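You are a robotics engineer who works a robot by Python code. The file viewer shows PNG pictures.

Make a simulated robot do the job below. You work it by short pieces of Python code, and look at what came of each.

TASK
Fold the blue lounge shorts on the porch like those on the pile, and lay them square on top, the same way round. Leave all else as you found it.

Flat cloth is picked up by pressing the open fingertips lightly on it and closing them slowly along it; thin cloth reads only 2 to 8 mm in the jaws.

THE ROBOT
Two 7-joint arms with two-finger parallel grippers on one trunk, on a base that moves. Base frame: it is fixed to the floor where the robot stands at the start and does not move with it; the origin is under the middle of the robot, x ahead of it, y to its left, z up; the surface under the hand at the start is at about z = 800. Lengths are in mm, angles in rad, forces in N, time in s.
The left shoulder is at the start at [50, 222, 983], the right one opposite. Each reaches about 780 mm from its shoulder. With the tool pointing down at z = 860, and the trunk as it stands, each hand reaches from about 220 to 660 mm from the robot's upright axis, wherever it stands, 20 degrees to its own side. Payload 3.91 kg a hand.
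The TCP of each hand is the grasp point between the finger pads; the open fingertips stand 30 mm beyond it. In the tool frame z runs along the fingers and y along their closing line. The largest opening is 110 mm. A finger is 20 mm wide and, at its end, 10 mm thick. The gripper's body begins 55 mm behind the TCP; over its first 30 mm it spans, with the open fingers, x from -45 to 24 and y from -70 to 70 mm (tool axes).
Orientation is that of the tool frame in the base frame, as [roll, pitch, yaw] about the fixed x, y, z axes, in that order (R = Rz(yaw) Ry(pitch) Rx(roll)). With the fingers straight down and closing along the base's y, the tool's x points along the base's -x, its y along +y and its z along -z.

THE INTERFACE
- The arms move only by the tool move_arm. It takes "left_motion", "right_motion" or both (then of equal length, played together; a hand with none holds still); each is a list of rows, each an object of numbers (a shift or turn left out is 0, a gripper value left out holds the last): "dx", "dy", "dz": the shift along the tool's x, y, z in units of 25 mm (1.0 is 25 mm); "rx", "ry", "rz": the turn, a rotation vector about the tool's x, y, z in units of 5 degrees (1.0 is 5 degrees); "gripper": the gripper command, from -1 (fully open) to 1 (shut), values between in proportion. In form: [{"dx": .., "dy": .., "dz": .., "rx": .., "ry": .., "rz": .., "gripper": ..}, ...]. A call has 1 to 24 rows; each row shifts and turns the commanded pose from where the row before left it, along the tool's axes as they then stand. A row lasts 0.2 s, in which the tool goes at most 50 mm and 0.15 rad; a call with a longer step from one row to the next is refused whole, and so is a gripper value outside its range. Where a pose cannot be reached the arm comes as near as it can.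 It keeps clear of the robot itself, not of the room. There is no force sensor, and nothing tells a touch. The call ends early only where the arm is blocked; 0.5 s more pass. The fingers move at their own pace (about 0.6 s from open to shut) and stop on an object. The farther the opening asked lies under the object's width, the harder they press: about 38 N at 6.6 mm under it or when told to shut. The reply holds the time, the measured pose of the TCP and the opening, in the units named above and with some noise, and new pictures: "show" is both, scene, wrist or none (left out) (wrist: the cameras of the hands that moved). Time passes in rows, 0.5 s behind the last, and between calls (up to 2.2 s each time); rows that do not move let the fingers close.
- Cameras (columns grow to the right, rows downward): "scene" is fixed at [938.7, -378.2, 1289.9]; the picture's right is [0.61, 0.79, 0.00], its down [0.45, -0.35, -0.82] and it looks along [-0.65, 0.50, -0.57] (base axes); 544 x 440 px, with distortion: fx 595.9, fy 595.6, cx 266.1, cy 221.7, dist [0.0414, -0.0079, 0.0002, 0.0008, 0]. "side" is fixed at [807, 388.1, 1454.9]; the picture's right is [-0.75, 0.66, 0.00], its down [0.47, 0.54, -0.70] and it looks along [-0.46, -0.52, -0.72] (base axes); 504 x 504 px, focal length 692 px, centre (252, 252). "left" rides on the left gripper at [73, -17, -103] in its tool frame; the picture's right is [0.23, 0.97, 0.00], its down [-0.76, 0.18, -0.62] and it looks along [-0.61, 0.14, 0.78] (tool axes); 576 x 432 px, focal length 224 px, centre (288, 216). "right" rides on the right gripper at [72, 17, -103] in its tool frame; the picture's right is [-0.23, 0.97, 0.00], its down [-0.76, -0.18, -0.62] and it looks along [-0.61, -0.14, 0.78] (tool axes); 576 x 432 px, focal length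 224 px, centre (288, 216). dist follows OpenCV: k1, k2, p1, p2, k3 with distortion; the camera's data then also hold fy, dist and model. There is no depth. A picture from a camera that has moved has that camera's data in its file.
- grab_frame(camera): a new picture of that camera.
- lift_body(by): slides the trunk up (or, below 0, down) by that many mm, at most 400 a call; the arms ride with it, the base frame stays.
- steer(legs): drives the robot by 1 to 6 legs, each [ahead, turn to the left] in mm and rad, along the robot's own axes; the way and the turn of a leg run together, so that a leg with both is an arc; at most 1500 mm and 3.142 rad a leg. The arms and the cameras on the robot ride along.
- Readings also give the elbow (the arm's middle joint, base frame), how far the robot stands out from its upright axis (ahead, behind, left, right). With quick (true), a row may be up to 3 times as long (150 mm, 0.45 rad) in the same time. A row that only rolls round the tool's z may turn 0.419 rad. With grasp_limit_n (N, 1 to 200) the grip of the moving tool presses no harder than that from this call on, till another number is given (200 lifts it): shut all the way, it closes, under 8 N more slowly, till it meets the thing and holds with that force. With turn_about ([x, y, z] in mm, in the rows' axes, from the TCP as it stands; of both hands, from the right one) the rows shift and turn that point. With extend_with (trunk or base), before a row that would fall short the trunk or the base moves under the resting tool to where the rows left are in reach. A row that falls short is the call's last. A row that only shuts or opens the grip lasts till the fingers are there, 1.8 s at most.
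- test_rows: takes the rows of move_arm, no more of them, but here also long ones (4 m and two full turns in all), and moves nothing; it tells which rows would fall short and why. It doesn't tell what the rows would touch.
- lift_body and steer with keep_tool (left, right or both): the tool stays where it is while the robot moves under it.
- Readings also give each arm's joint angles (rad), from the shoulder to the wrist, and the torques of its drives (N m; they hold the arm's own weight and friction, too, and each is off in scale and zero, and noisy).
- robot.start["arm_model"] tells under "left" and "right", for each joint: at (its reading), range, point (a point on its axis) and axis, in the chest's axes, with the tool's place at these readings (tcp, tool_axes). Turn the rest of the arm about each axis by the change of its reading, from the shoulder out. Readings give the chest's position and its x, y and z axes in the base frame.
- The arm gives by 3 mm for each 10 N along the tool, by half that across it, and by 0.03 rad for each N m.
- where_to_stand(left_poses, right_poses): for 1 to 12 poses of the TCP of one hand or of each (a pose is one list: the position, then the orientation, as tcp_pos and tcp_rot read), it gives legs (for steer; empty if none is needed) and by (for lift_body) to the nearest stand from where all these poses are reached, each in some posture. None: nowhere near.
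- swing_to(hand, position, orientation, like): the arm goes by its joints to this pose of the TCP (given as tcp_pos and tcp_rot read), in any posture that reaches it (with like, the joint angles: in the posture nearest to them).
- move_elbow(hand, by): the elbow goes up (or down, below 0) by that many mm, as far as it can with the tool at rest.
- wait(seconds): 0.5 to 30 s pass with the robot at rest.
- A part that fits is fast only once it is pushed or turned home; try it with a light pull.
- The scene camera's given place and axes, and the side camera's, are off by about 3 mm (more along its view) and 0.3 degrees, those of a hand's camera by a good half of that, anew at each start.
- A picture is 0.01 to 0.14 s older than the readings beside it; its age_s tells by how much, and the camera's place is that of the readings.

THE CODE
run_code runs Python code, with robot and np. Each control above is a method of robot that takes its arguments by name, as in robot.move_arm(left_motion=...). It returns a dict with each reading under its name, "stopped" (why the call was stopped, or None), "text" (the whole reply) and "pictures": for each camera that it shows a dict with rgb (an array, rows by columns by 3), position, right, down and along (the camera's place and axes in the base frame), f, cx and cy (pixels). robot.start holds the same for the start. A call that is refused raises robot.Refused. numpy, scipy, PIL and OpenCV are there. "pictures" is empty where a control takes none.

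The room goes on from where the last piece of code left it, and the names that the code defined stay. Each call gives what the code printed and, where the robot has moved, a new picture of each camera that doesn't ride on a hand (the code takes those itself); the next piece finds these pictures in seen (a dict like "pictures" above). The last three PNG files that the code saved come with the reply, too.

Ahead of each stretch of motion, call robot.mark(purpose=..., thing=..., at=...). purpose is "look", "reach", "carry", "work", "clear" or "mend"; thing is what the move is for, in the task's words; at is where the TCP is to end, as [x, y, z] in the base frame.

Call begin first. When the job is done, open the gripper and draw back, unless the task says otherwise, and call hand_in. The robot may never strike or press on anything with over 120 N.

Request:
begin()

```text
The code runs in /workdir/runs/start0.
time_s: 0.0
left_tcp_pos: [458.3, 209.5, 976.1]
left_tcp_rot: [-3.141, -0.001, -3.141]
left_opening: 110.0
left_joint angles: [1.902, 0.723, -1.44, 1.539, -1.319, 1.922, -2.262]
left_joint torques: [10.93, -1.04, 5.75, -1.11, 0.16, 0.03, 0.02]
left_elbow: [273.1, 404.3, 1062.4]
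right_tcp_pos: [309.9, -142.9, 1012.4]
right_tcp_rot: [-3.14, -0.003, -3.141]
right_opening: 110.0
right_joint angles: [1.902, 0.684, -1.136, 2.002, -1.019, 2.011, -1.639]
right_joint torques: [9.21, -0.18, 5.93, -1.62, 0.21, -0.01, 0.0]
right_elbow: [276.6, -398.8, 1069.1]
trunk travel left (down, up): [-225.0, 257.0]
robot x, y, heading: [-2.8, -2.7, -0.001]
stands out: [507.0, 293.0, 471.0, 465.0]
chest position: [0.5, 0.8, 982.5]
chest axes: [[1.0, 0.0, 0.0], [0.0, 1.0, 0.0], [0.0, 0.0, 1.0]]
at 0 s; pictures: scene, side
```

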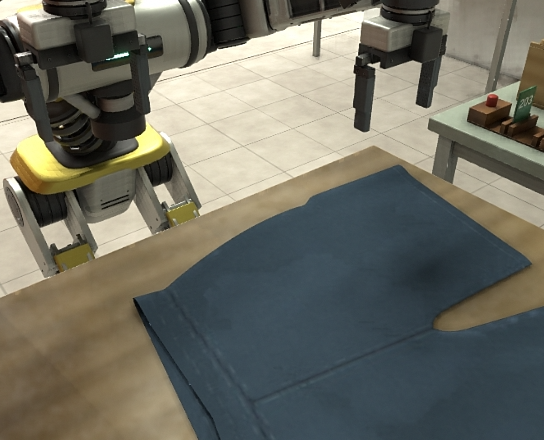

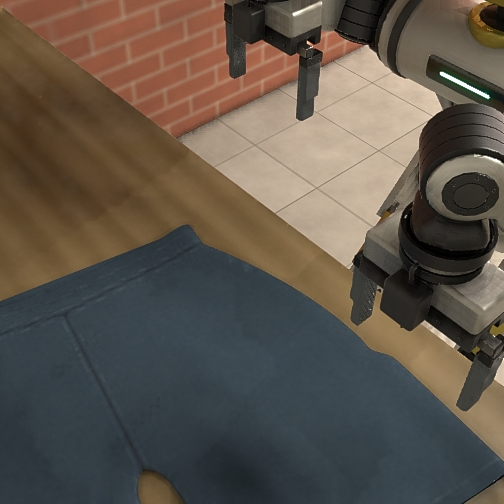

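```python
from PIL import Image
import cv2
print(robot.start.keys())
print(robot.start['text'])
print(robot.start['arm_model'])
P={}
for c in ['left','right','scene','side']:
    r=robot.grab_frame(camera=c)
    print(r.keys())
    P[c]=r['pictures'][c]
    print(c,{k:v for k,v in P[c].items() if k!='rgb'})
for c in ['left','right']:
    Image.fromarray(P[c]['rgb']).resize((1152,864),Image.LANCZOS).save(c+'.png')
```

```text
dict_keys(['stopped', 'text', 'time_s', 'left_tcp_pos', 'left_tcp_rot', 'left_opening', 'left_joint angles', 'left_joint torques', 'left_elbow', 'right_tcp_pos', 'right_tcp_rot', 'right_opening', 'right_joint angles', 'right_joint torques', 'right_elbow', 'trunk travel left (down, up)', 'robot x, y, heading', 'stands out', 'chest position', 'chest axes', 'pictures', 'arm_model'])
time_s: 0.0
left_tcp_pos: [458.3, 209.5, 976.1]
left_tcp_rot: [-3.141, -0.001, -3.141]
left_opening: 110.0
left_joint angles: [1.902, 0.723, -1.44, 1.539, -1.319, 1.922, -2.262]
left_joint torques: [10.93, -1.04, 5.75, -1.11, 0.16, 0.03, 0.02]
left_elbow: [273.1, 404.3, 1062.4]
right_tcp_pos: [309.9, -142.9, 1012.4]
right_tcp_rot: [-3.14, -0.003, -3.141]
right_opening: 110.0
right_joint angles: [1.902, 0.684, -1.136, 2.002, -1.019, 2.011, -1.639]
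right_joint torques: [9.21, -0.18, 5.93, -1.62, 0.21, -0.01, 0.0]
right_elbow: [276.6, -398.8, 1069.1]
trunk travel left (down, up): [-225.0, 257.0]
robot x, y, heading: [-2.8, -2.7, -0.001]
stands out: [507.0, 293.0, 471.0, 465.0]
chest position: [0.5, 0.8, 982.5]
chest axes: [[1.0, 0.0, 0.0], [0.0, 1.0, 0.0], [0.0, 0.0, 1.0]]
{'left': {'at': [1.90171, 0.72326, -1.43972, 1.53938, -1.32017, 1.92196, -2.26247], 'range': [[-1.15192, 2.96706], [-0.40143, 2.56563], [-2.56563, 2.56563], [0.03491, 2.51327], [-2.86234, 2.86234], [-2.00713, 2.00713], [-3.00197, 3.00197]], 'point': [[50.0, 157.8, 0.0], [50.0, 222.2, 0.0], [113.3, 281.3, 21.7], [272.6, 404.3, 79.2], [341.7, 351.5, 115.6], [459.2, 210.1, 183.0], [459.2, 210.1, 128.0]], 'axis': [[0.0, -1.0, 0.0], [-0.3249, 0.0, 0.9458], [-0.709, -0.6618, -0.2436], [0.4039, -0.098, -0.9095], [-0.6001, 0.7221, -0.3443], [0.7691, 0.6392, 0.0], [-0.0003, 0.0003, 1.0]], 'slides': [False, False, False, False, False, False, False], 'tcp': [459.2, 210.0, -7.0], 'tool_axes': [[-1.0, -0.0017, -0.0003], [-0.0017, 1.0, -0.0003], [0.0003, -0.0003, -1.0]]}, 'right': {'at': [1.90241, 0.68469, -1.13603, 2.00224, -1.01875, 2.00992, -1.63886], 'range': [[-1.15192, 2.96706], [-0.40143, 2.56563], [-2.56563, 2.56563], [0.03491, 2.51327], [-2.86234, 2.86234], [-2.00713, 2.00713], [-3.00197, 3.00197]], 'point': [[50.0, -157.8, 0.0], [50.0, -222.2, 0.0], [115.4, -278.7, 22.5], [276.1, -396.4, 86.7], [298.5, -318.8, 135.5], [310.6, -142.0, 218.9], [310.5, -142.0, 163.9]], 'axis': [[0.0, -1.0, 0.0], [0.3255, 0.0, -0.9455], [0.7325, -0.6324, 0.2522], [-0.5471, -0.3263, 0.7709], [0.0618, 0.9027, 0.4259], [-0.9977, 0.0679, 0.0009], [-0.0009, 0.0009, -1.0]], 'slides': [False, False, False, False, False, False, False], 'tcp': [310.4, -141.9, 28.9], 'tool_axes': [[-1.0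, -0.0002, 0.0009], [-0.0002, 1.0, 0.0009], [-0.0009, 0.0009, -1.0]]}}
dict_keys(['stopped', 'text', 'taken', 'pictures'])
left {'position': array([ 387.1,  193.6, 1080.3]), 'right': array([-2.286e-01,  9.735e-01, -9.000e-04]), 'down': array([0.7615, 0.1794, 0.6228]), 'along': array([ 0.6064,  0.1417, -0.7824]), 'f': 224.4, 'cx': 288.0, 'cy': 216.0, 'age_s': 0.052}
dict_keys(['stopped', 'text', 'taken', 'pictures'])
right {'position': array([ 238.3, -124.3, 1116.2]), 'right': array([ 2.277e-01,  9.737e-01, -1.000e-04]), 'down': array([ 0.7623, -0.1782,  0.6222]), 'along': array([ 0.6059, -0.1418, -0.7828]), 'f': 224.4, 'cx': 288.0, 'cy': 216.0, 'age_s': 0.046}
dict_keys(['stopped', 'text', 'taken', 'pictures'])
scene {'position': array([ 938.7, -378.2, 1289.9]), 'right': array([0.609 , 0.7932, 0.    ]), 'down': array([ 0.451 , -0.3463, -0.8226]), 'along': array([-0.6525,  0.5009, -0.5686]), 'f': 595.9, 'cx': 266.1, 'cy': 221.7, 'fy': 595.6, 'dist': array([ 0.0414, -0.0079,  0.0002,  0.0008,  0.    ]), 'model': 'radial', 'age_s': 0.078}
dict_keys(['stopped', 'text', 'taken', 'pictures'])
side {'position': array([ 807. ,  388.1, 1454.9]), 'right': array([-0.7506,  0.6608,  0.    ]), 'down': array([ 0.4741,  0.5385, -0.6966]), 'along': array([-0.4603, -0.5228, -0.7175]), 'f': 692.4, 'cx': 252.0, 'cy': 252.0, 'age_s': 0.109}
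at 0 s; pictures: left.png, right.png
```

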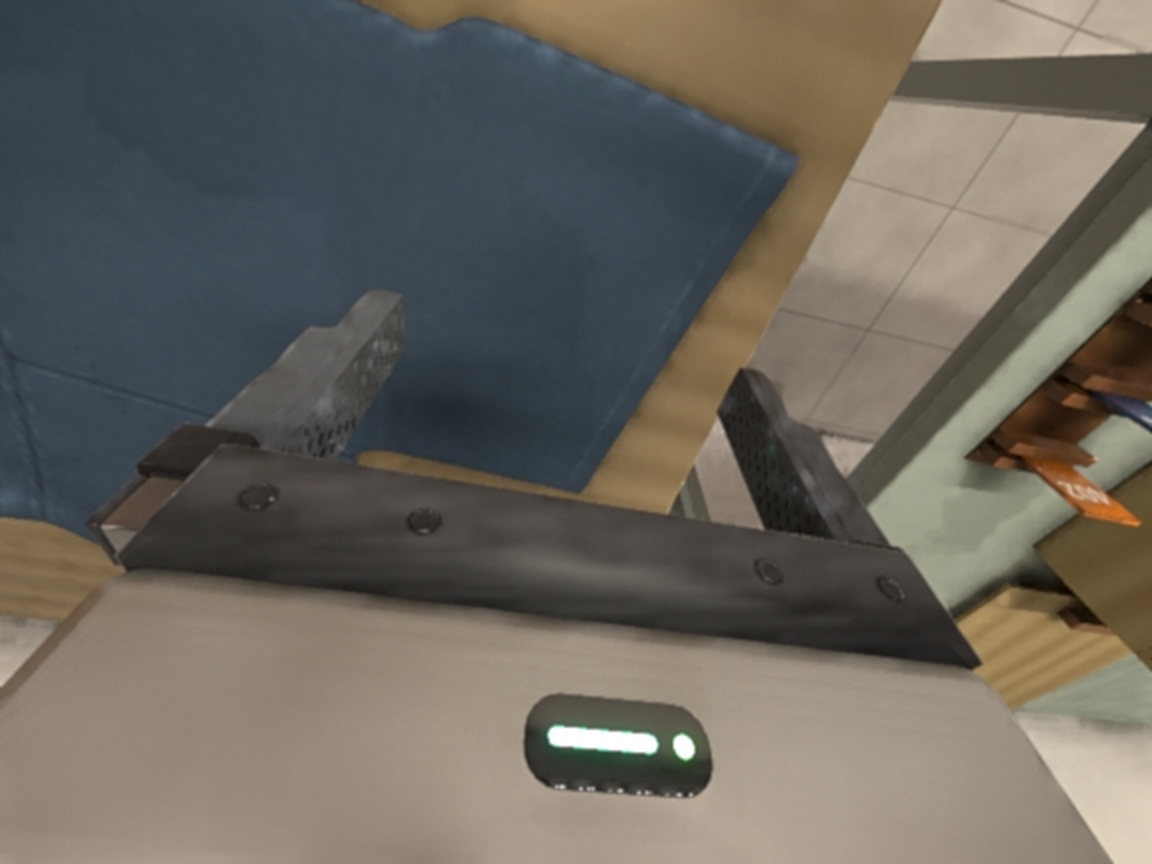

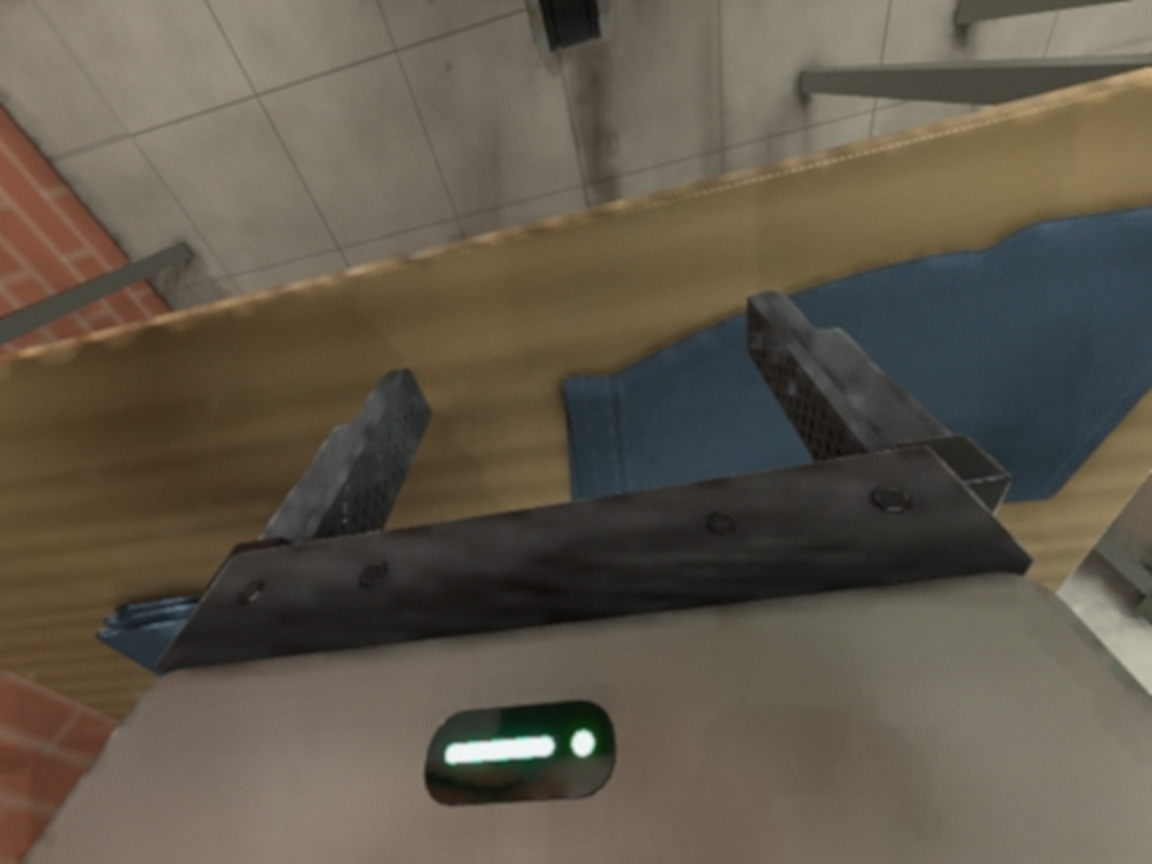

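```python
from scipy.spatial.transform import Rotation as Rot
def proj(c,X):
    X=np.asarray(X,float); d=X-c['position']
    z=d@c['along']; x=(d@c['right'])/z; y=(d@c['down'])/z
    if 'dist' in c:
        k1,k2,p1,p2,k3=c['dist']; r2=x*x+y*y
        s=1+k1*r2+k2*r2*r2+k3*r2**3
        x,y=x*s+2*p1*x*y+p2*(r2+2*x*x), y*s+p1*(r2+2*y*y)+2*p2*x*y
        z=np.where(r2>1.5,-1,z)
    return np.stack([c['cx']+c['f']*x,c['cy']+c.get('fy',c['f'])*y],-1),z
def ray(c,u,v):
    x=(u-c['cx'])/c['f']; y=(v-c['cy'])/c.get('fy',c['f'])
    if 'dist' in c:
        x,y=cv2.undistortPoints(np.array([[[x,y]]],float),np.eye(3),np.array(c['dist'],float))[0,0]
    d=c['along']+x*c['right']+y*c['down']
    return d/np.linalg.norm(d)
def bp(c,u,v,z=800):
    d=ray(c,u,v); t=(z-c['position'][2])/d[2]
    return c['position']+t*d
def tri(obs):
    A=np.zeros((3,3));b=np.zeros(3)
    for c,u,v in obs:
        d=ray(c,u,v);M=np.eye(3)-np.outer(d,d);A+=M;b+=M@c['position']
    X=np.linalg.solve(A,b)
    return X,[np.round(proj(c,X)[0]-[u,v],1) for c,u,v in obs]
def ortho(c,x0=200,x1=1100,y0=-900,y1=500,z=800,s=1.0,grid=100):
    # up = +x, left = +y
    xs=np.arange(x1,x0,-1/s); ys=np.arange(y1,y0,-1/s)
    Y,X=np.meshgrid(ys,xs)
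    uv,d=proj(c,np.stack([X,Y,np.full_like(X,z)],-1))
    uv[d<=0]=-10
    im=cv2.remap(c['rgb'],uv[...,0].astype('f4')-0.5,uv[...,1].astype('f4')-0.5,cv2.INTER_CUBIC)
    if grid: im=addgrid(im,x0,x1,y0,y1,s,grid)
    return im
def addgrid(im,x0,x1,y0,y1,s,grid):
    ov=im.copy()
    for x in range(int(np.ceil(x0/grid)*grid),int(x1)+1,grid):
        r=int(round((x1-x)*s)); cv2.line(ov,(0,r),(im.shape[1],r),(255,255,0),1)
    for y in range(int(np.ceil(y0/grid)*grid),int(y1)+1,grid):
        r=int(round((y1-y)*s)); cv2.line(ov,(r,0),(r,im.shape[0]),(255,255,0),1)
    im=cv2.addWeighted(im,0.75,ov,0.25,0)
    for x in range(int(np.ceil(x0/grid)*grid),int(x1)+1,grid):
        r=int(round((x1-x)*s)); cv2.putText(im,str(x),(2,r-2),0,0.45,(255,255,255),1)
    for y in range(int(np.ceil(y0/grid)*grid),int(y1)+1,grid):
        r=int(round((y1-y)*s)); cv2.putText(im,str(y),(r+2,12),0,0.45,(255,255,255),1)
    return im
def save(im,n): Image.fromarray(im).save(n)
def gam(im,g=0.7): return (255*(im/255.)**g).astype('u1')
P0=dict(P)
print(tri([(P['scene'],134,298),(P['side'],188,224),(P['right'],565/2,378/2)]))
print(tri([(P['scene'],400,165),(P['left'],799/2,158/2)]))
print(tri([(P['scene'],433,322),(P['side'],143,470)]))
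print(tri([(P['scene'],254,403),(P['side'],66,316)]))
print(tri([(P['scene'],531,264),(P['left'],581/2,491/2)]))
o={k:ortho(P[k],s=0.8) for k in P}
save(gam(np.vstack([o['scene'],o['side']])),'a.png')
save(gam(np.vstack([o['left'],o['right']])),'b.png')
```

```text
(array([ 421.19169336, -177.66428453,  809.94424226]), [array([1. , 0.9]), array([ 1.7, -0.3]), array([-0.9,  0.9])])
(array([394.19199622, 313.40649558, 812.24296919]), [array([-0.7,  0.2]), array([0.5, 1. ])])
(array([668.85757563,  71.592507  , 810.98690007]), [array([4.2, 3.2]), array([ 3.3, -5. ])])
(array([ 627.27161525, -153.15133912,  805.28719742]), [array([0.9, 0.9]), array([ 0.6, -0.9])])
(array([665.10010695, 263.112203  , 803.56926511]), [array([ 0.1, -0. ]), array([-0. , -0.1])])
at 0 s; pictures: a.png, b.png
```

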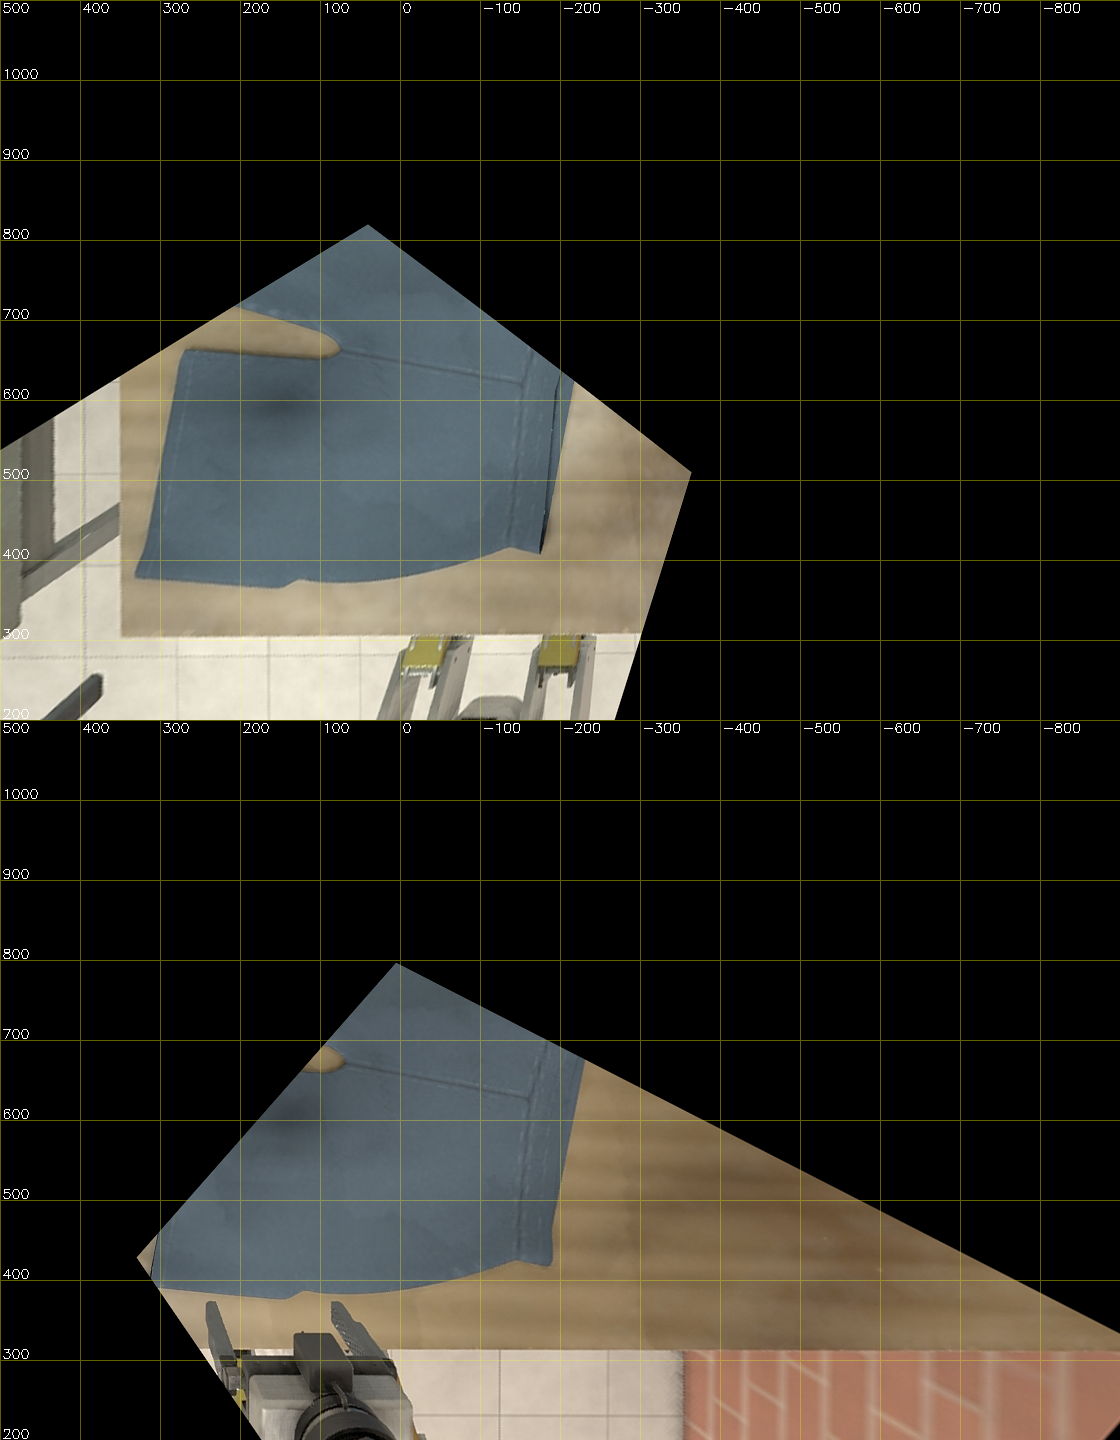

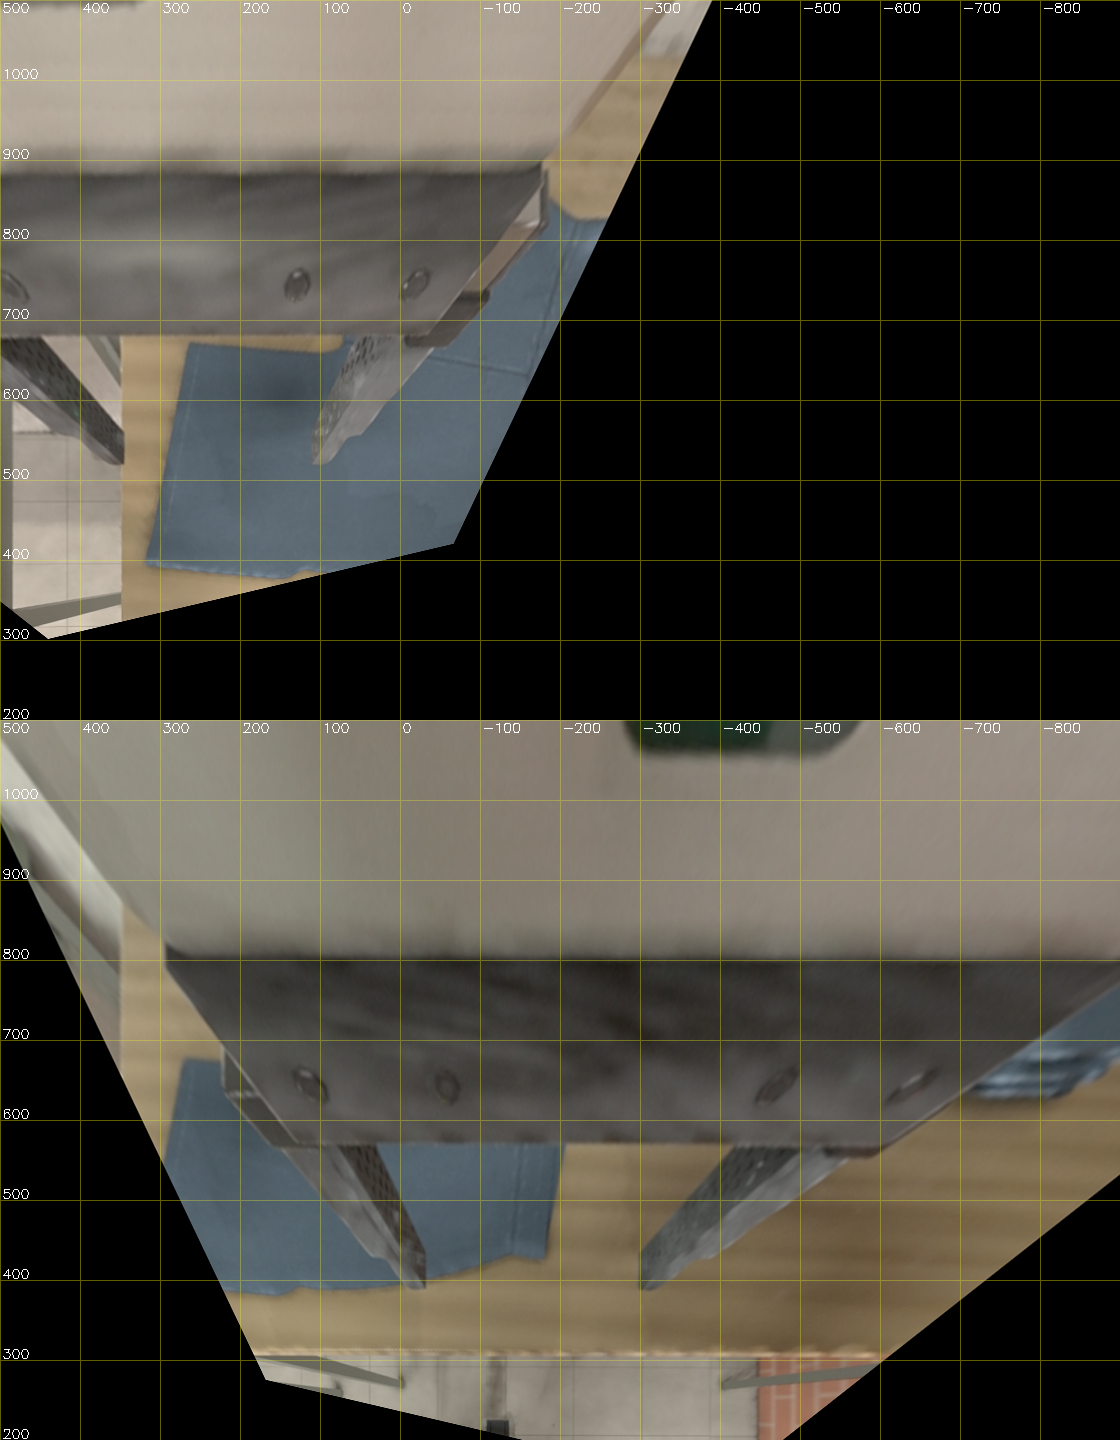

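```python
from scipy.spatial.transform import Slerp
def Rof(rpy): return Rot.from_euler('xyz',rpy).as_matrix()
RD=np.diag([-1.,1,-1])
def Rt(yaw=0,pitch=0,roll=0):
    # degrees; yaw about base z; pitch>0: fingers lean to the heading; roll>0: fingers lean to the left
    return Rot.from_euler('z',yaw,degrees=True).as_matrix()@Rot.from_euler('y',-pitch,degrees=True).as_matrix()@Rot.from_euler('x',roll,degrees=True).as_matrix()@RD
last=robot.start
cmd={h:(np.array(last[h+'_tcp_pos'],float),Rof(last[h+'_tcp_rot'])) for h in ['left','right']}
def sync(r,hs=('left','right')):
    for h in hs: cmd[h]=(np.array(r[h+'_tcp_pos'],float),Rof(r[h+'_tcp_rot']))
def seg(a,b,n,ease=False):
    out=[];rv=Rot.from_matrix(a[1].T@b[1]).as_rotvec()
    for i in range(1,n+1):
        t=i/n
        if ease: t=0.5*t+0.5*(0.5-0.5*np.cos(np.pi*t))
        out.append((np.array(a[0])+(np.array(b[0])-np.array(a[0]))*t,a[1]@Rot.from_rotvec(rv*t).as_matrix()))
    return out
def nrows(a,b,step=40,rs=0.12):
    return max(1,int(np.ceil(max(np.linalg.norm(np.array(b[0])-a[0])/step,Rot.from_matrix(a[1].T@b[1]).magnitude()/rs))))
def torows(start,poses,grip=None):
    rows=[];p,R=start
    for i,(q,S) in enumerate(poses):
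        d=R.T@(np.array(q)-p)/25; w=np.degrees(Rot.from_matrix(R.T@S).as_rotvec())/5
        row=dict(zip(['dx','dy','dz','rx','ry','rz'],map(float,np.r_[d,w])))
        if grip is not None:
            g=grip[i] if hasattr(grip,'__len__') else grip
            if g is not None: row['gripper']=float(g)
        rows.append(row);p,R=np.array(q,float),S
    return rows
def gop(mm): return float(np.clip(1-2*mm/110,-1,1))
def report(r):
    print('t',r['time_s'],'stopped',r['stopped'],'base',r['robot x, y, heading'],'chest',r['chest position'])
    for h in ['left','right']:
        e=np.array(r[h+'_tcp_pos'])-cmd[h][0]
        print(h,r[h+'_tcp_pos'],r[h+'_tcp_rot'],'open',r[h+'_opening'],'err',np.round(e,1),'q',r[h+'_joint angles'],'tq',r[h+'_joint torques'],'elb',r[h+'_elbow'])
def play(L=None,R=None,gl=None,gr=None,test=False,**kw):
    global last
    a={}
    if L is not None: a['left_motion']=torows(cmd['left'],L,gl)
    if R is not None: a['right_motion']=torows(cmd['right'],R,gr)
    if test:
        r=robot.test_rows(**a); print(r['text']); return r
    r=robot.move_arm(**a,**kw); last=r
    if L is not None: cmd['left']=(np.array(L[-1][0],float),L[-1][1])
    if R is not None: cmd['right']=(np.array(R[-1][0],float),R[-1][1])
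    report(r)
    if r['stopped']: print(r['text']); sync(r)
    return r
def grab(c): return robot.grab_frame(camera=c)['pictures'][c]
def big(c,n,k=2,g=0.75): Image.fromarray(gam(c['rgb'],g)).resize((c['rgb'].shape[1]*k,c['rgb'].shape[0]*k),Image.LANCZOS).save(n)
for T in [(np.array([540,-560,1040.]),Rt(-35,15)),(np.array([580,-600,1020.]),Rt(-35,20)),(np.array([620,-620,1020.]),Rt(-35,25))]:
    play(R=seg(cmd['right'],T,nrows(cmd['right'],T)),test=True)
```

```text
right hand would fall short: row 12 (row 12: joint 7 at its end (1 is at the shoulder); short by 11.0 mm and 0.017 rad; the last pose is in reach with the trunk moved by 50.0 mm; with extend_with the robot looks for a place from which the rows are in reach)
right hand would fall short: row 13, 14 (row 13: joint 7 at its end (1 is at the shoulder); short by 14.0 mm and 0.017 rad; the last pose is in reach with the trunk moved by 200.0 mm; with extend_with the robot looks for a place from which the rows are in reach)
right hand would fall short: row 13, 14, 15 (row 13: joint 7 at its end (1 is at the shoulder); short by 11.0 mm and 0.017 rad; no clear posture reaches the last pose from here; it does with the base 100.0 mm ahead and 0.0 to the left and the trunk moved by 150.0; with extend_with the robot looks for a place from which the rows are in reach)
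at 0 s; pictures: scene, side
```

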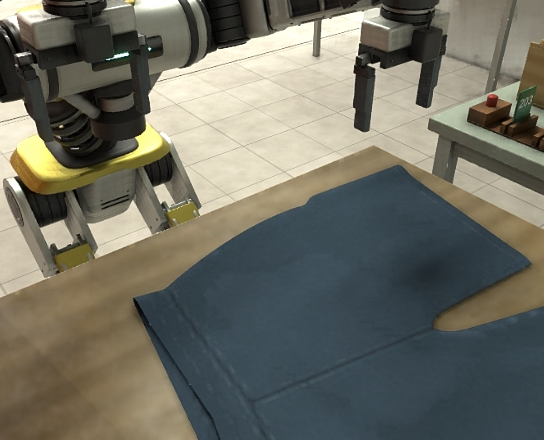

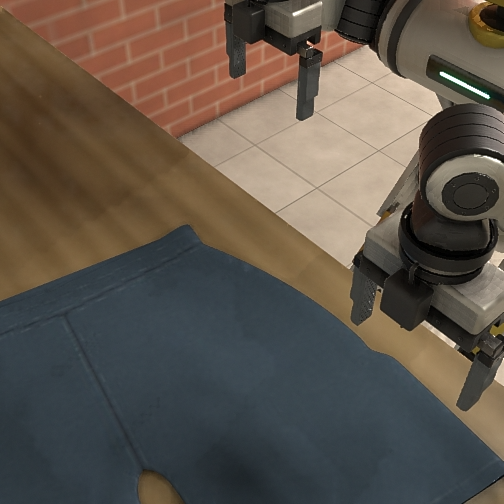

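```python
from scipy.optimize import least_squares
AM=robot.start['arm_model']
def fk(h,q,chest=(0,0,982.5),hd=0,pts=False):
    m=AM[h];R=np.eye(3);t=np.zeros(3);PP=[]
    for i in range(7):
        a=np.array(m['axis'][i]);p=np.array(m['point'][i])
        PP.append(R@p+t)
        Ri=Rot.from_rotvec(a/np.linalg.norm(a)*(q[i]-m['at'][i])).as_matrix()
        t=R@(p-Ri@p)+t;R=R@Ri
    B=Rot.from_euler('z',hd).as_matrix()
    pos=B@(R@np.array(m['tcp'])+t)+chest; Rr=B@R@np.array(m['tool_axes']).T
    if pts: return pos,Rr,[B@x+chest for x in PP]
    return pos,Rr
def ik(h,p,R,q0,chest=(0,0,982.5),hd=0,w=0.5):
    rg=np.array(AM[h]['range']);q0=np.clip(q0,rg[:,0]+0.031,rg[:,1]-0.031)
    def f(q):
        a,b=fk(h,q,chest,hd)
        return np.r_[a-p,300*Rot.from_matrix(b.T@R).as_rotvec(),w*(q-q0)]
    s=least_squares(f,q0,bounds=(rg[:,0]+0.03,rg[:,1]-0.03))
    return s.x,np.linalg.norm(s.fun[:6])
qR=np.array(last['right_joint angles']);qL=np.array(last['left_joint angles'])
for T in [(np.array([540,-560,1040.]),Rt(-35,15)),(np.array([540,-560,1040.]),Rt(-10,20)),(np.array([560,-600,1040.]),Rt(0,25)),(np.array([560,-620,1020.]),Rt(0,25,-10))]:
    q=qR
    for p,R in seg(cmd['right'],T,8): q,e=ik('right',p,R,q)
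    print(np.round(q,2),round(e,1))
    play(R=seg(cmd['right'],T,nrows(cmd['right'],T)),test=True)
```

```text
[ 2.11  0.69 -1.85  0.3  -1.57  1.71 -2.97] 10.2
right hand would fall short: row 12 (row 12: joint 7 at its end (1 is at the shoulder); short by 11.0 mm and 0.017 rad; the last pose is in reach with the trunk moved by 50.0 mm; with extend_with the robot looks for a place from which the rows are in reach)
[ 2.2   1.02 -1.81  0.96 -1.57  1.6  -2.97] 51.1
right hand would fall short: row 11, 12 (row 11: joint 7 at its end (1 is at the shoulder); short by 34.0 mm and 0.017 rad; another posture of the arm reaches the last pose; with extend_with the robot looks for a place from which the rows are in reach)
[ 2.25  1.11 -1.91  1.1  -1.57  1.42 -2.97] 105.4
right hand would fall short: row 10, 11, 12, 13, 14 (row 10: joint 7 at its end (1 is at the shoulder); short by 7.0 mm and 0.0 rad; the last pose is in reach with the trunk moved by 100.0 mm; with extend_with the robot looks for a place from which the rows are in reach)
[ 2.39  1.06 -2.26  1.1  -1.57  1.26 -2.97] 89.2
right hand would fall short: row 11, 12, 13, 14 (row 11: joint 7 at its end (1 is at the shoulder); short by 35.0 mm and 0.035 rad; the last pose is in reach with the trunk moved by 50.0 mm; with extend_with the robot looks for a place from which the rows are in reach)
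at 0 s; pictures: scene, side
```

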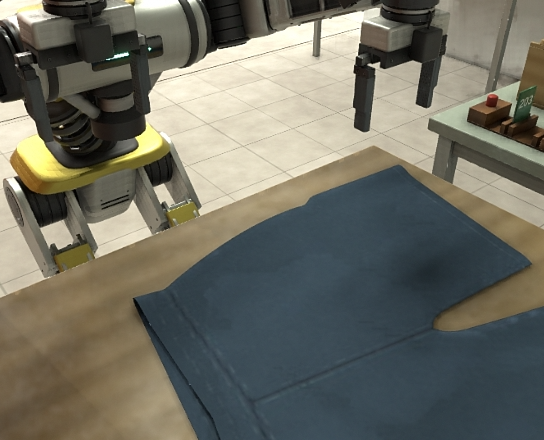

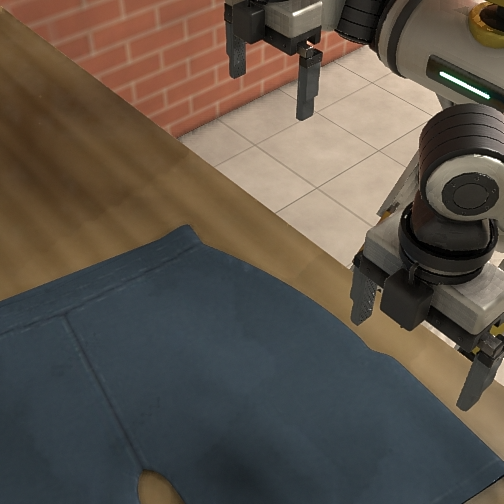

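```python
for T in [(np.array([570,-540,1040.]),Rt(-50,20)),(np.array([590,-560,1020.]),Rt(-50,25)),(np.array([610,-520,1030.]),Rt(-55,20))]:
    q=qR
    for p,R in seg(cmd['right'],T,8): q,e=ik('right',p,R,q)
    print(np.round(q,2),round(e,1))
    play(R=seg(cmd['right'],T,nrows(cmd['right'],T)),test=True)
```

```text
[ 2.04  0.53 -1.76  0.14 -1.72  1.64 -2.74] 8.3
right hand would fall short: row 12 (row 12: the arm is stretched; short by 12.0 mm and 0.017 rad; the last pose is in reach with the trunk moved by 50.0 mm; with extend_with the robot looks for a place from which the rows are in reach)
[ 1.98  0.55 -1.68  0.14 -1.82  1.52 -2.74] 10.1
right hand would fall short: row 13 (row 13: the arm is stretched; short by 15.0 mm and 0.035 rad; the last pose is in reach with the trunk moved by 50.0 mm; with extend_with the robot looks for a place from which the rows are in reach)
[ 1.99  0.47 -1.72  0.14 -1.77  1.6  -2.59] 27.7
right hand would fall short: row 12, 13 (row 12: the arm is stretched; short by 5.0 mm and 0.017 rad; the last pose is in reach with the trunk moved by 150.0 mm; with extend_with the robot looks for a place from which the rows are in reach)
at 0 s; pictures: scene, side
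```

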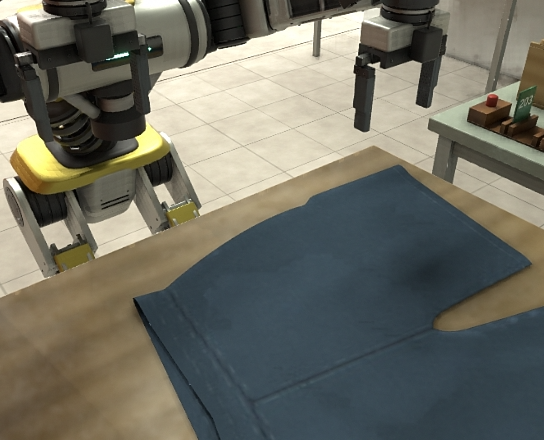

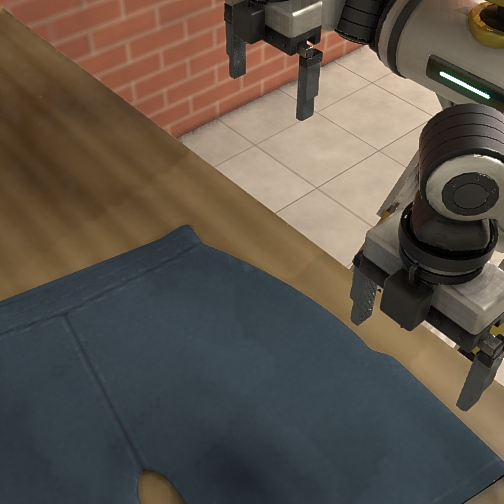

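```python
T=(np.array([590,-560,1000.]),Rt(-50,30))
path=seg(cmd['right'],T,14,ease=True)
r=play(R=path,test=True)
if 'short' not in r['text']:
    robot.mark(purpose='look',thing='pile of folded shorts',at=list(T[0]))
    r=play(R=path)
    c1=grab('right');big(c1,'a.png')
    save(gam(ortho(c1,450,1100,-1050,-350,z=830,s=1.5)),'b.png')
```

```text
every row is in reach
t 3.5 stopped None base [-2.8, -2.7, -0.001] chest [0.5, 0.8, 982.9]
left [458.3, 209.5, 976.2] [-3.141, -0.001, -3.141] open 110.0 err [0.  0.  0.1] q [1.901, 0.724, -1.44, 1.541, -1.321, 1.922, -2.262] tq [10.78, -1.08, 5.73, -1.17, 0.21, 0.03, 0.02] elb [273.1, 404.3, 1062.4]
right [591.2, -557.0, 997.8] [3.138, 0.522, 2.265] open 110.0 err [ 1.2  3.  -2.2] q [1.998, 0.735, -1.805, 0.538, -1.768, 1.447, -2.513] tq [13.53, -2.65, 4.51, 0.57, -0.17, -0.51, 0.06] elb [265.6, -406.6, 1077.2]
at 3 s; pictures: scene, side, a.png, b.png
```

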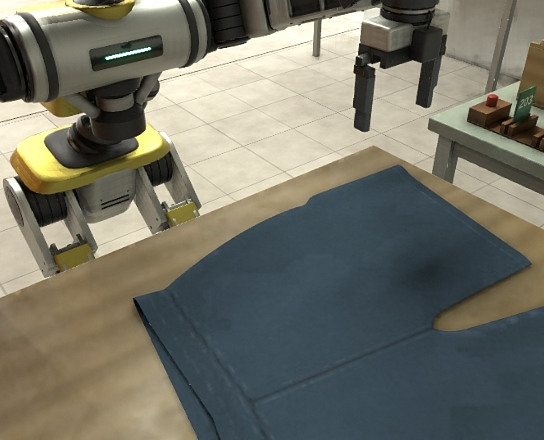

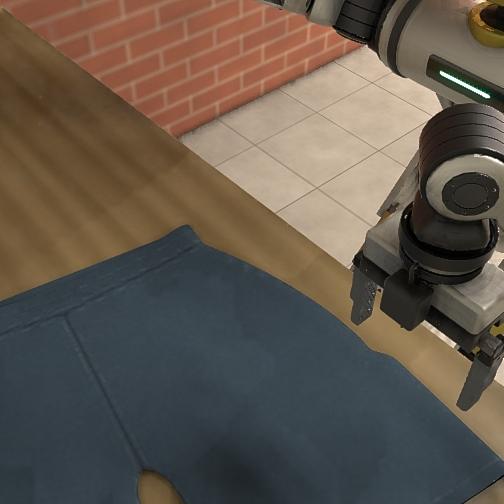

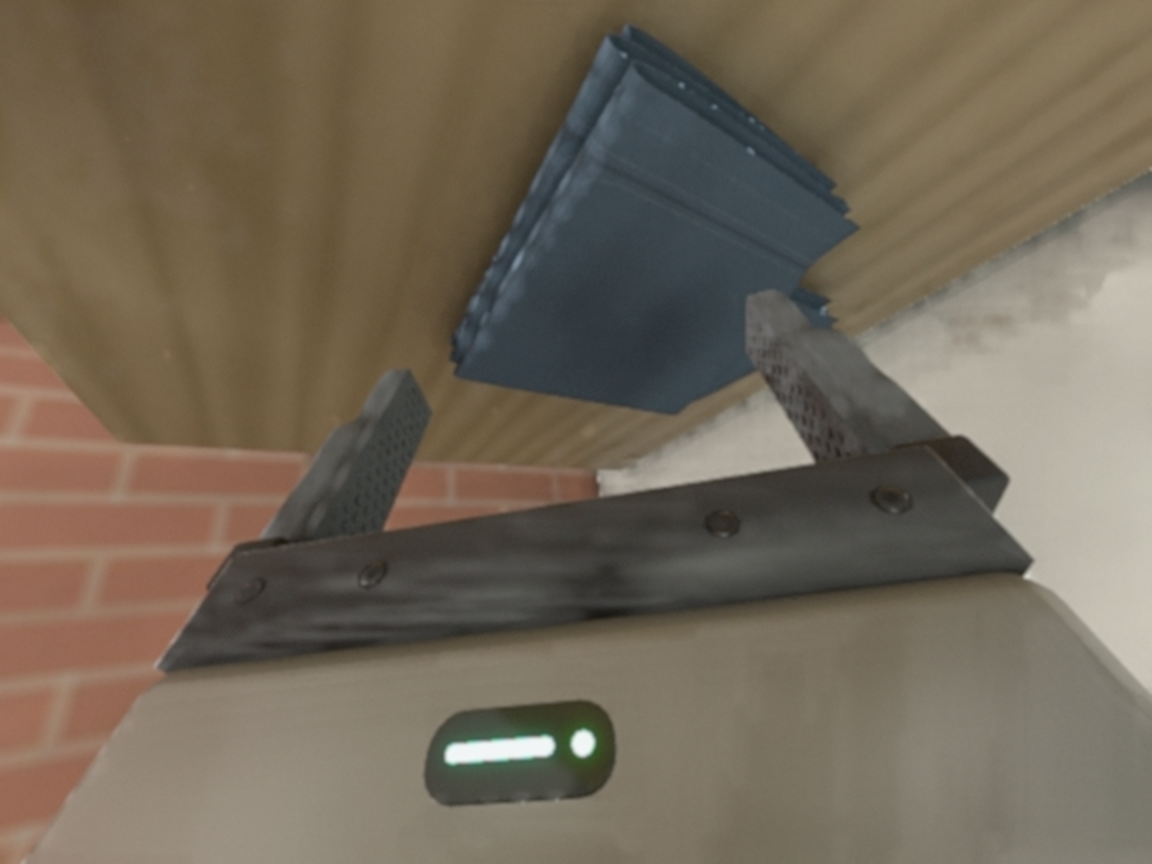

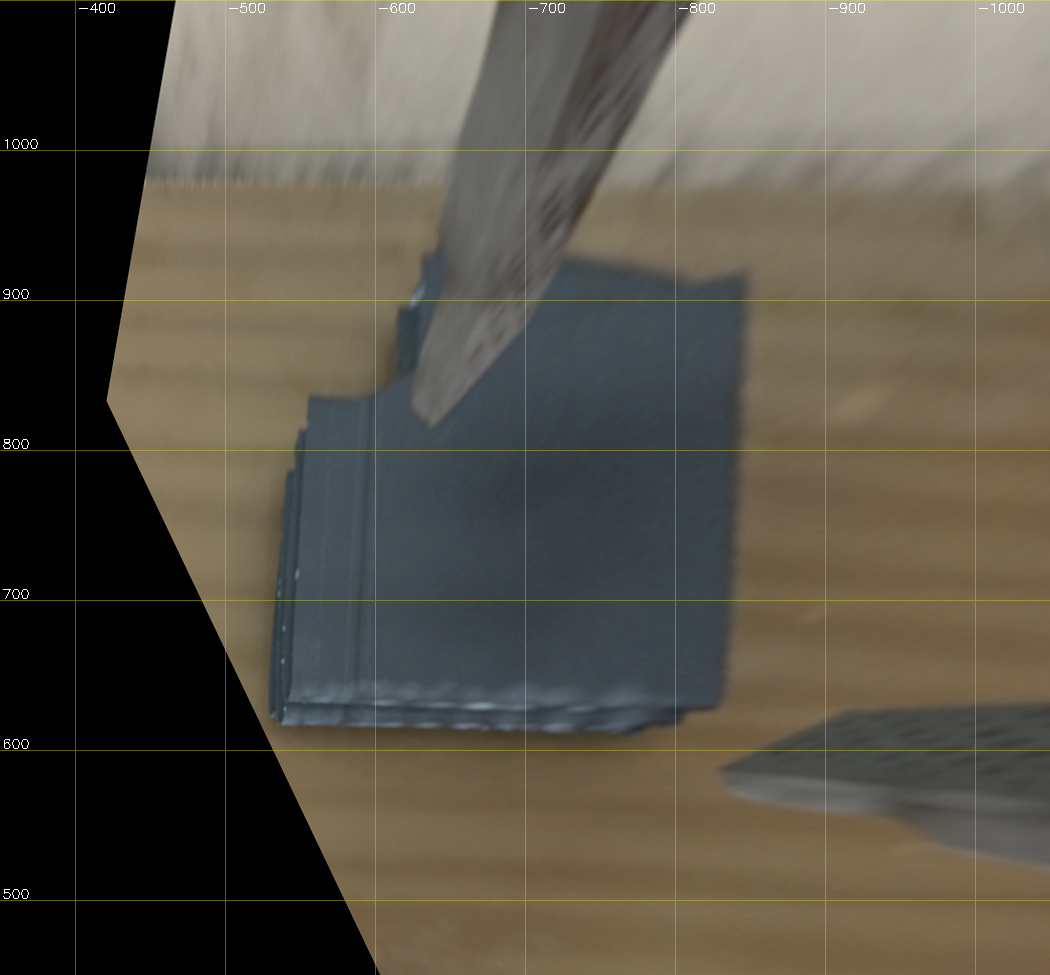

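```python
def avg(c,n=8):
    fr=[grab(c) for i in range(n)]
    o=dict(fr[0]);o['f32']=np.mean([f['rgb'].astype('f4') for f in fr],0);o['rgb']=np.clip(o['f32']+.5,0,255).astype('u1')
    for k in ['position','right','down','along']: o[k]=np.mean([f[k] for f in fr],0)
    return o
def crop(c,u0,u1,v0,v1,k=5,lo=None,hi=None,g=0.8):
    a=c.get('f32',c['rgb'])[v0:v1,u0:u1].astype('f4')
    a=cv2.resize(a,None,fx=k,fy=k,interpolation=cv2.INTER_CUBIC)
    lo=np.percentile(a,0.5) if lo is None else lo; hi=np.percentile(a,99.5) if hi is None else hi
    return (255*np.clip((a-lo)/(hi-lo),0,1)**g).astype('u1')
c1=avg('right')
save(crop(c1,215,445,0,220,5,10,120),'a.png')
s1=avg('scene');d1=avg('side')
save(crop(s1,100,544,140,440,3,10,130),'b.png')
save(crop(d1,0,504,200,504,2,30,130),'c.png')
print(c1['position'])
```

```text
[ 529.5 -457.4 1052.2]
at 3 s; pictures: a.png, b.png, c.png
```

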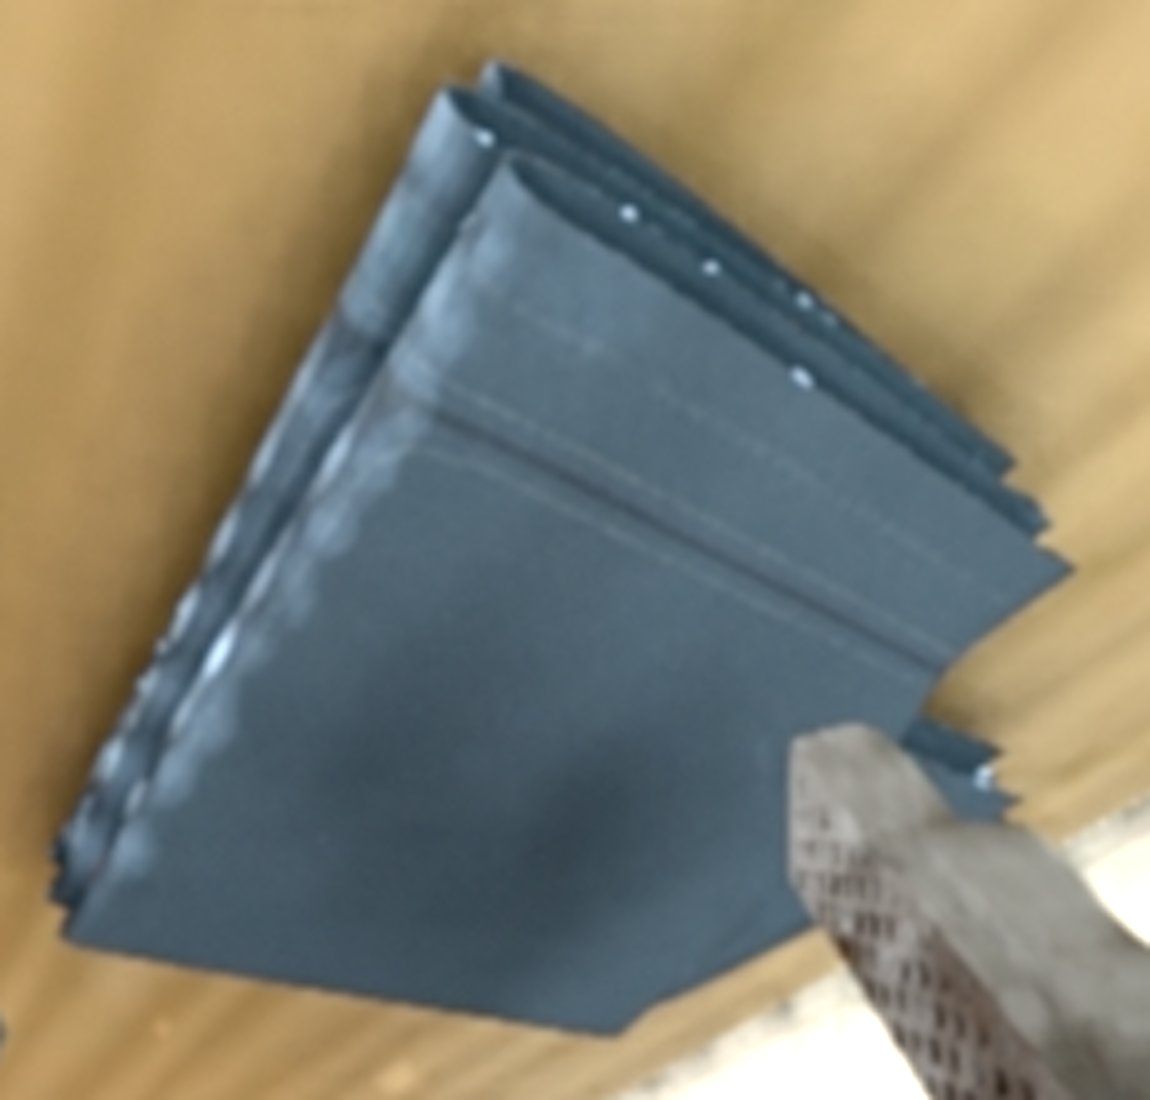

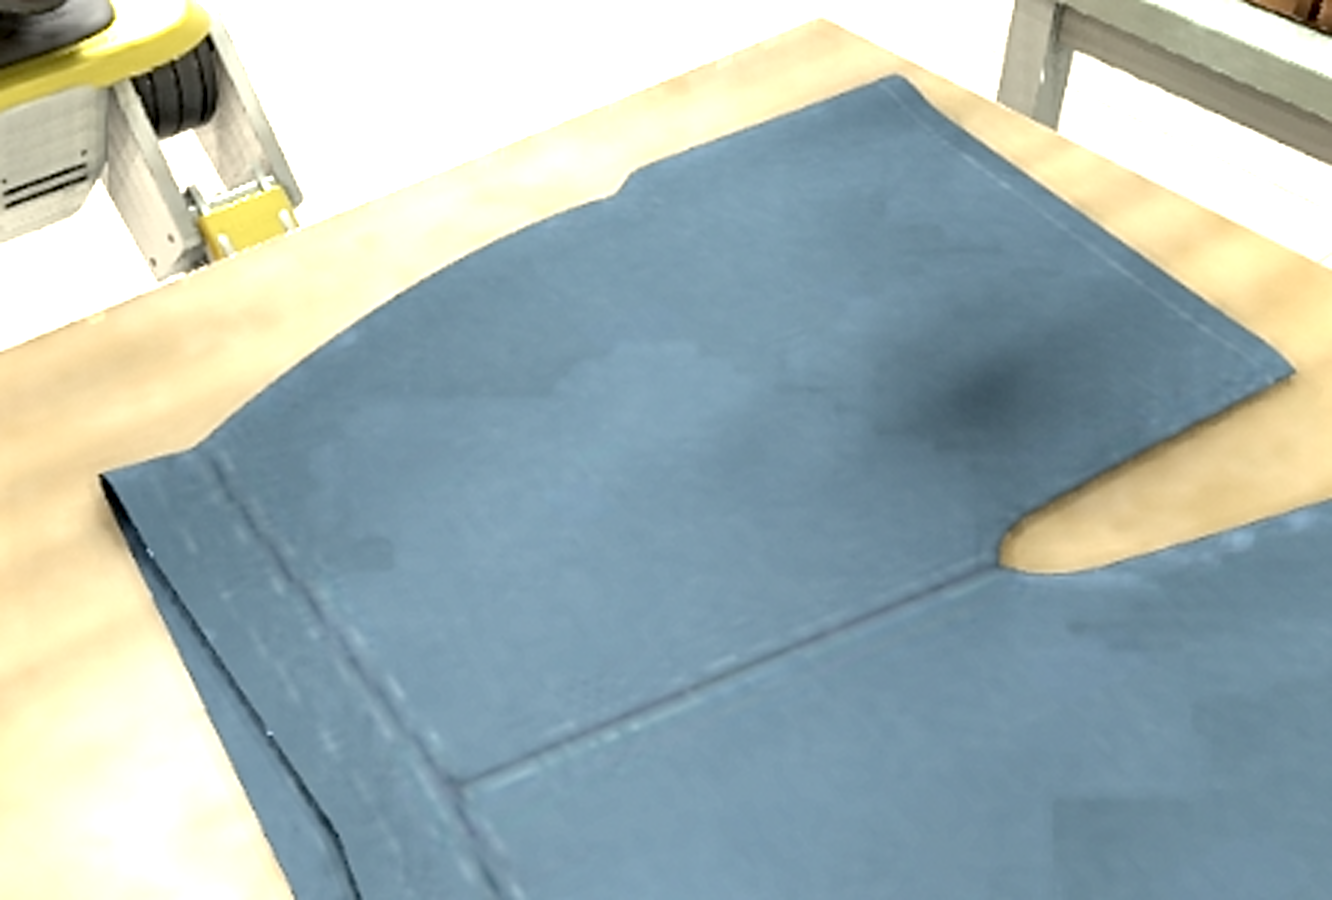

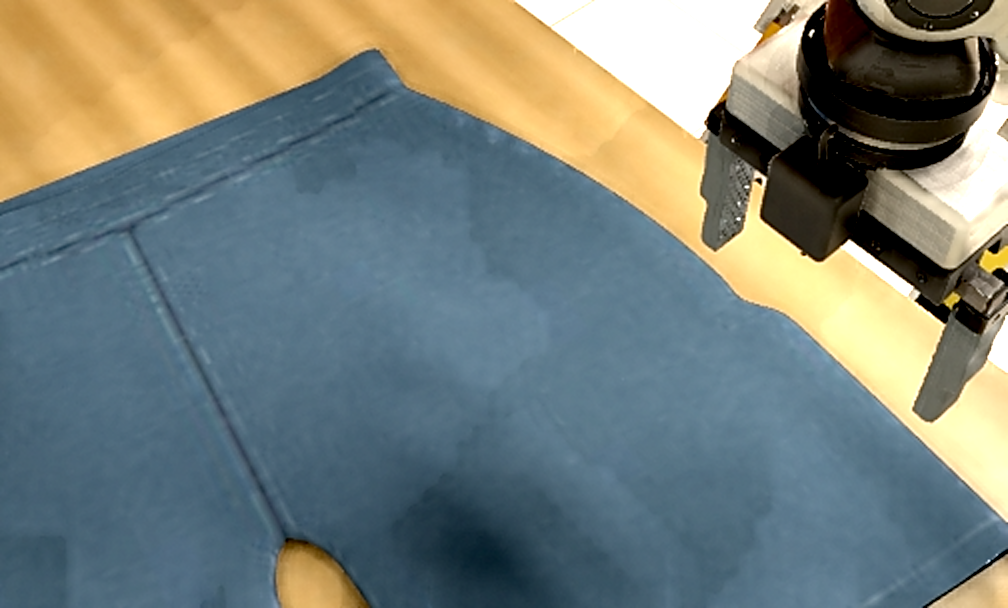

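```python
def orthoF(c,O,ang,a0,a1,b0,b1,z,s=2,grid=50):
    # picture right = a axis (angle ang in base), picture up = b axis (a turned by +90)
    ea=np.array([np.cos(ang),np.sin(ang),0]);eb=np.array([-ea[1],ea[0],0])
    A,B=np.meshgrid(np.arange(a0,a1,1/s),np.arange(b1,b0,-1/s))
    X=np.array([O[0],O[1],z])+A[...,None]*ea+B[...,None]*eb
    uv,d=proj(c,X);uv[d<=0]=-10
    im=gam(cv2.remap(c['rgb'],uv[...,0].astype('f4')-.5,uv[...,1].astype('f4')-.5,cv2.INTER_CUBIC))
    ov=im.copy()
    for a in range(int(np.ceil(a0/grid)*grid),a1,grid): cv2.line(ov,(int((a-a0)*s),0),(int((a-a0)*s),9999),(255,255,0),1)
    for b in range(int(np.ceil(b0/grid)*grid),b1,grid): cv2.line(ov,(0,int((b1-b)*s)),(9999,int((b1-b)*s)),(255,255,0),1)
    im=cv2.addWeighted(im,.8,ov,.2,0)
    for a in range(int(np.ceil(a0/grid)*grid),a1,grid): cv2.putText(im,str(a),(int((a-a0)*s)+2,12),0,.45,(255,0,0),1)
    for b in range(int(np.ceil(b0/grid)*grid),b1,grid): cv2.putText(im,str(b),(2,int((b1-b)*s)-2),0,.45,(255,0,0),1)
    return im
ang=np.radians(90-10.3)
save(np.vstack([orthoF(s1,(617,-212),ang,-50,520,-60,330,806,s=1.8),orthoF(d1,(617,-212),ang,-50,520,-60,330,806,s=1.8)]),'a.png')
save(orthoF(c1,(630,-542),np.radians(-94),-50,520,-60,330,830,s=1.8),'b.png')
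save(crop(P0['right'],30,130,280,350,10,10,130),'c.png')
```

```text
at 3 s; pictures: a.png, b.png, c.png
```

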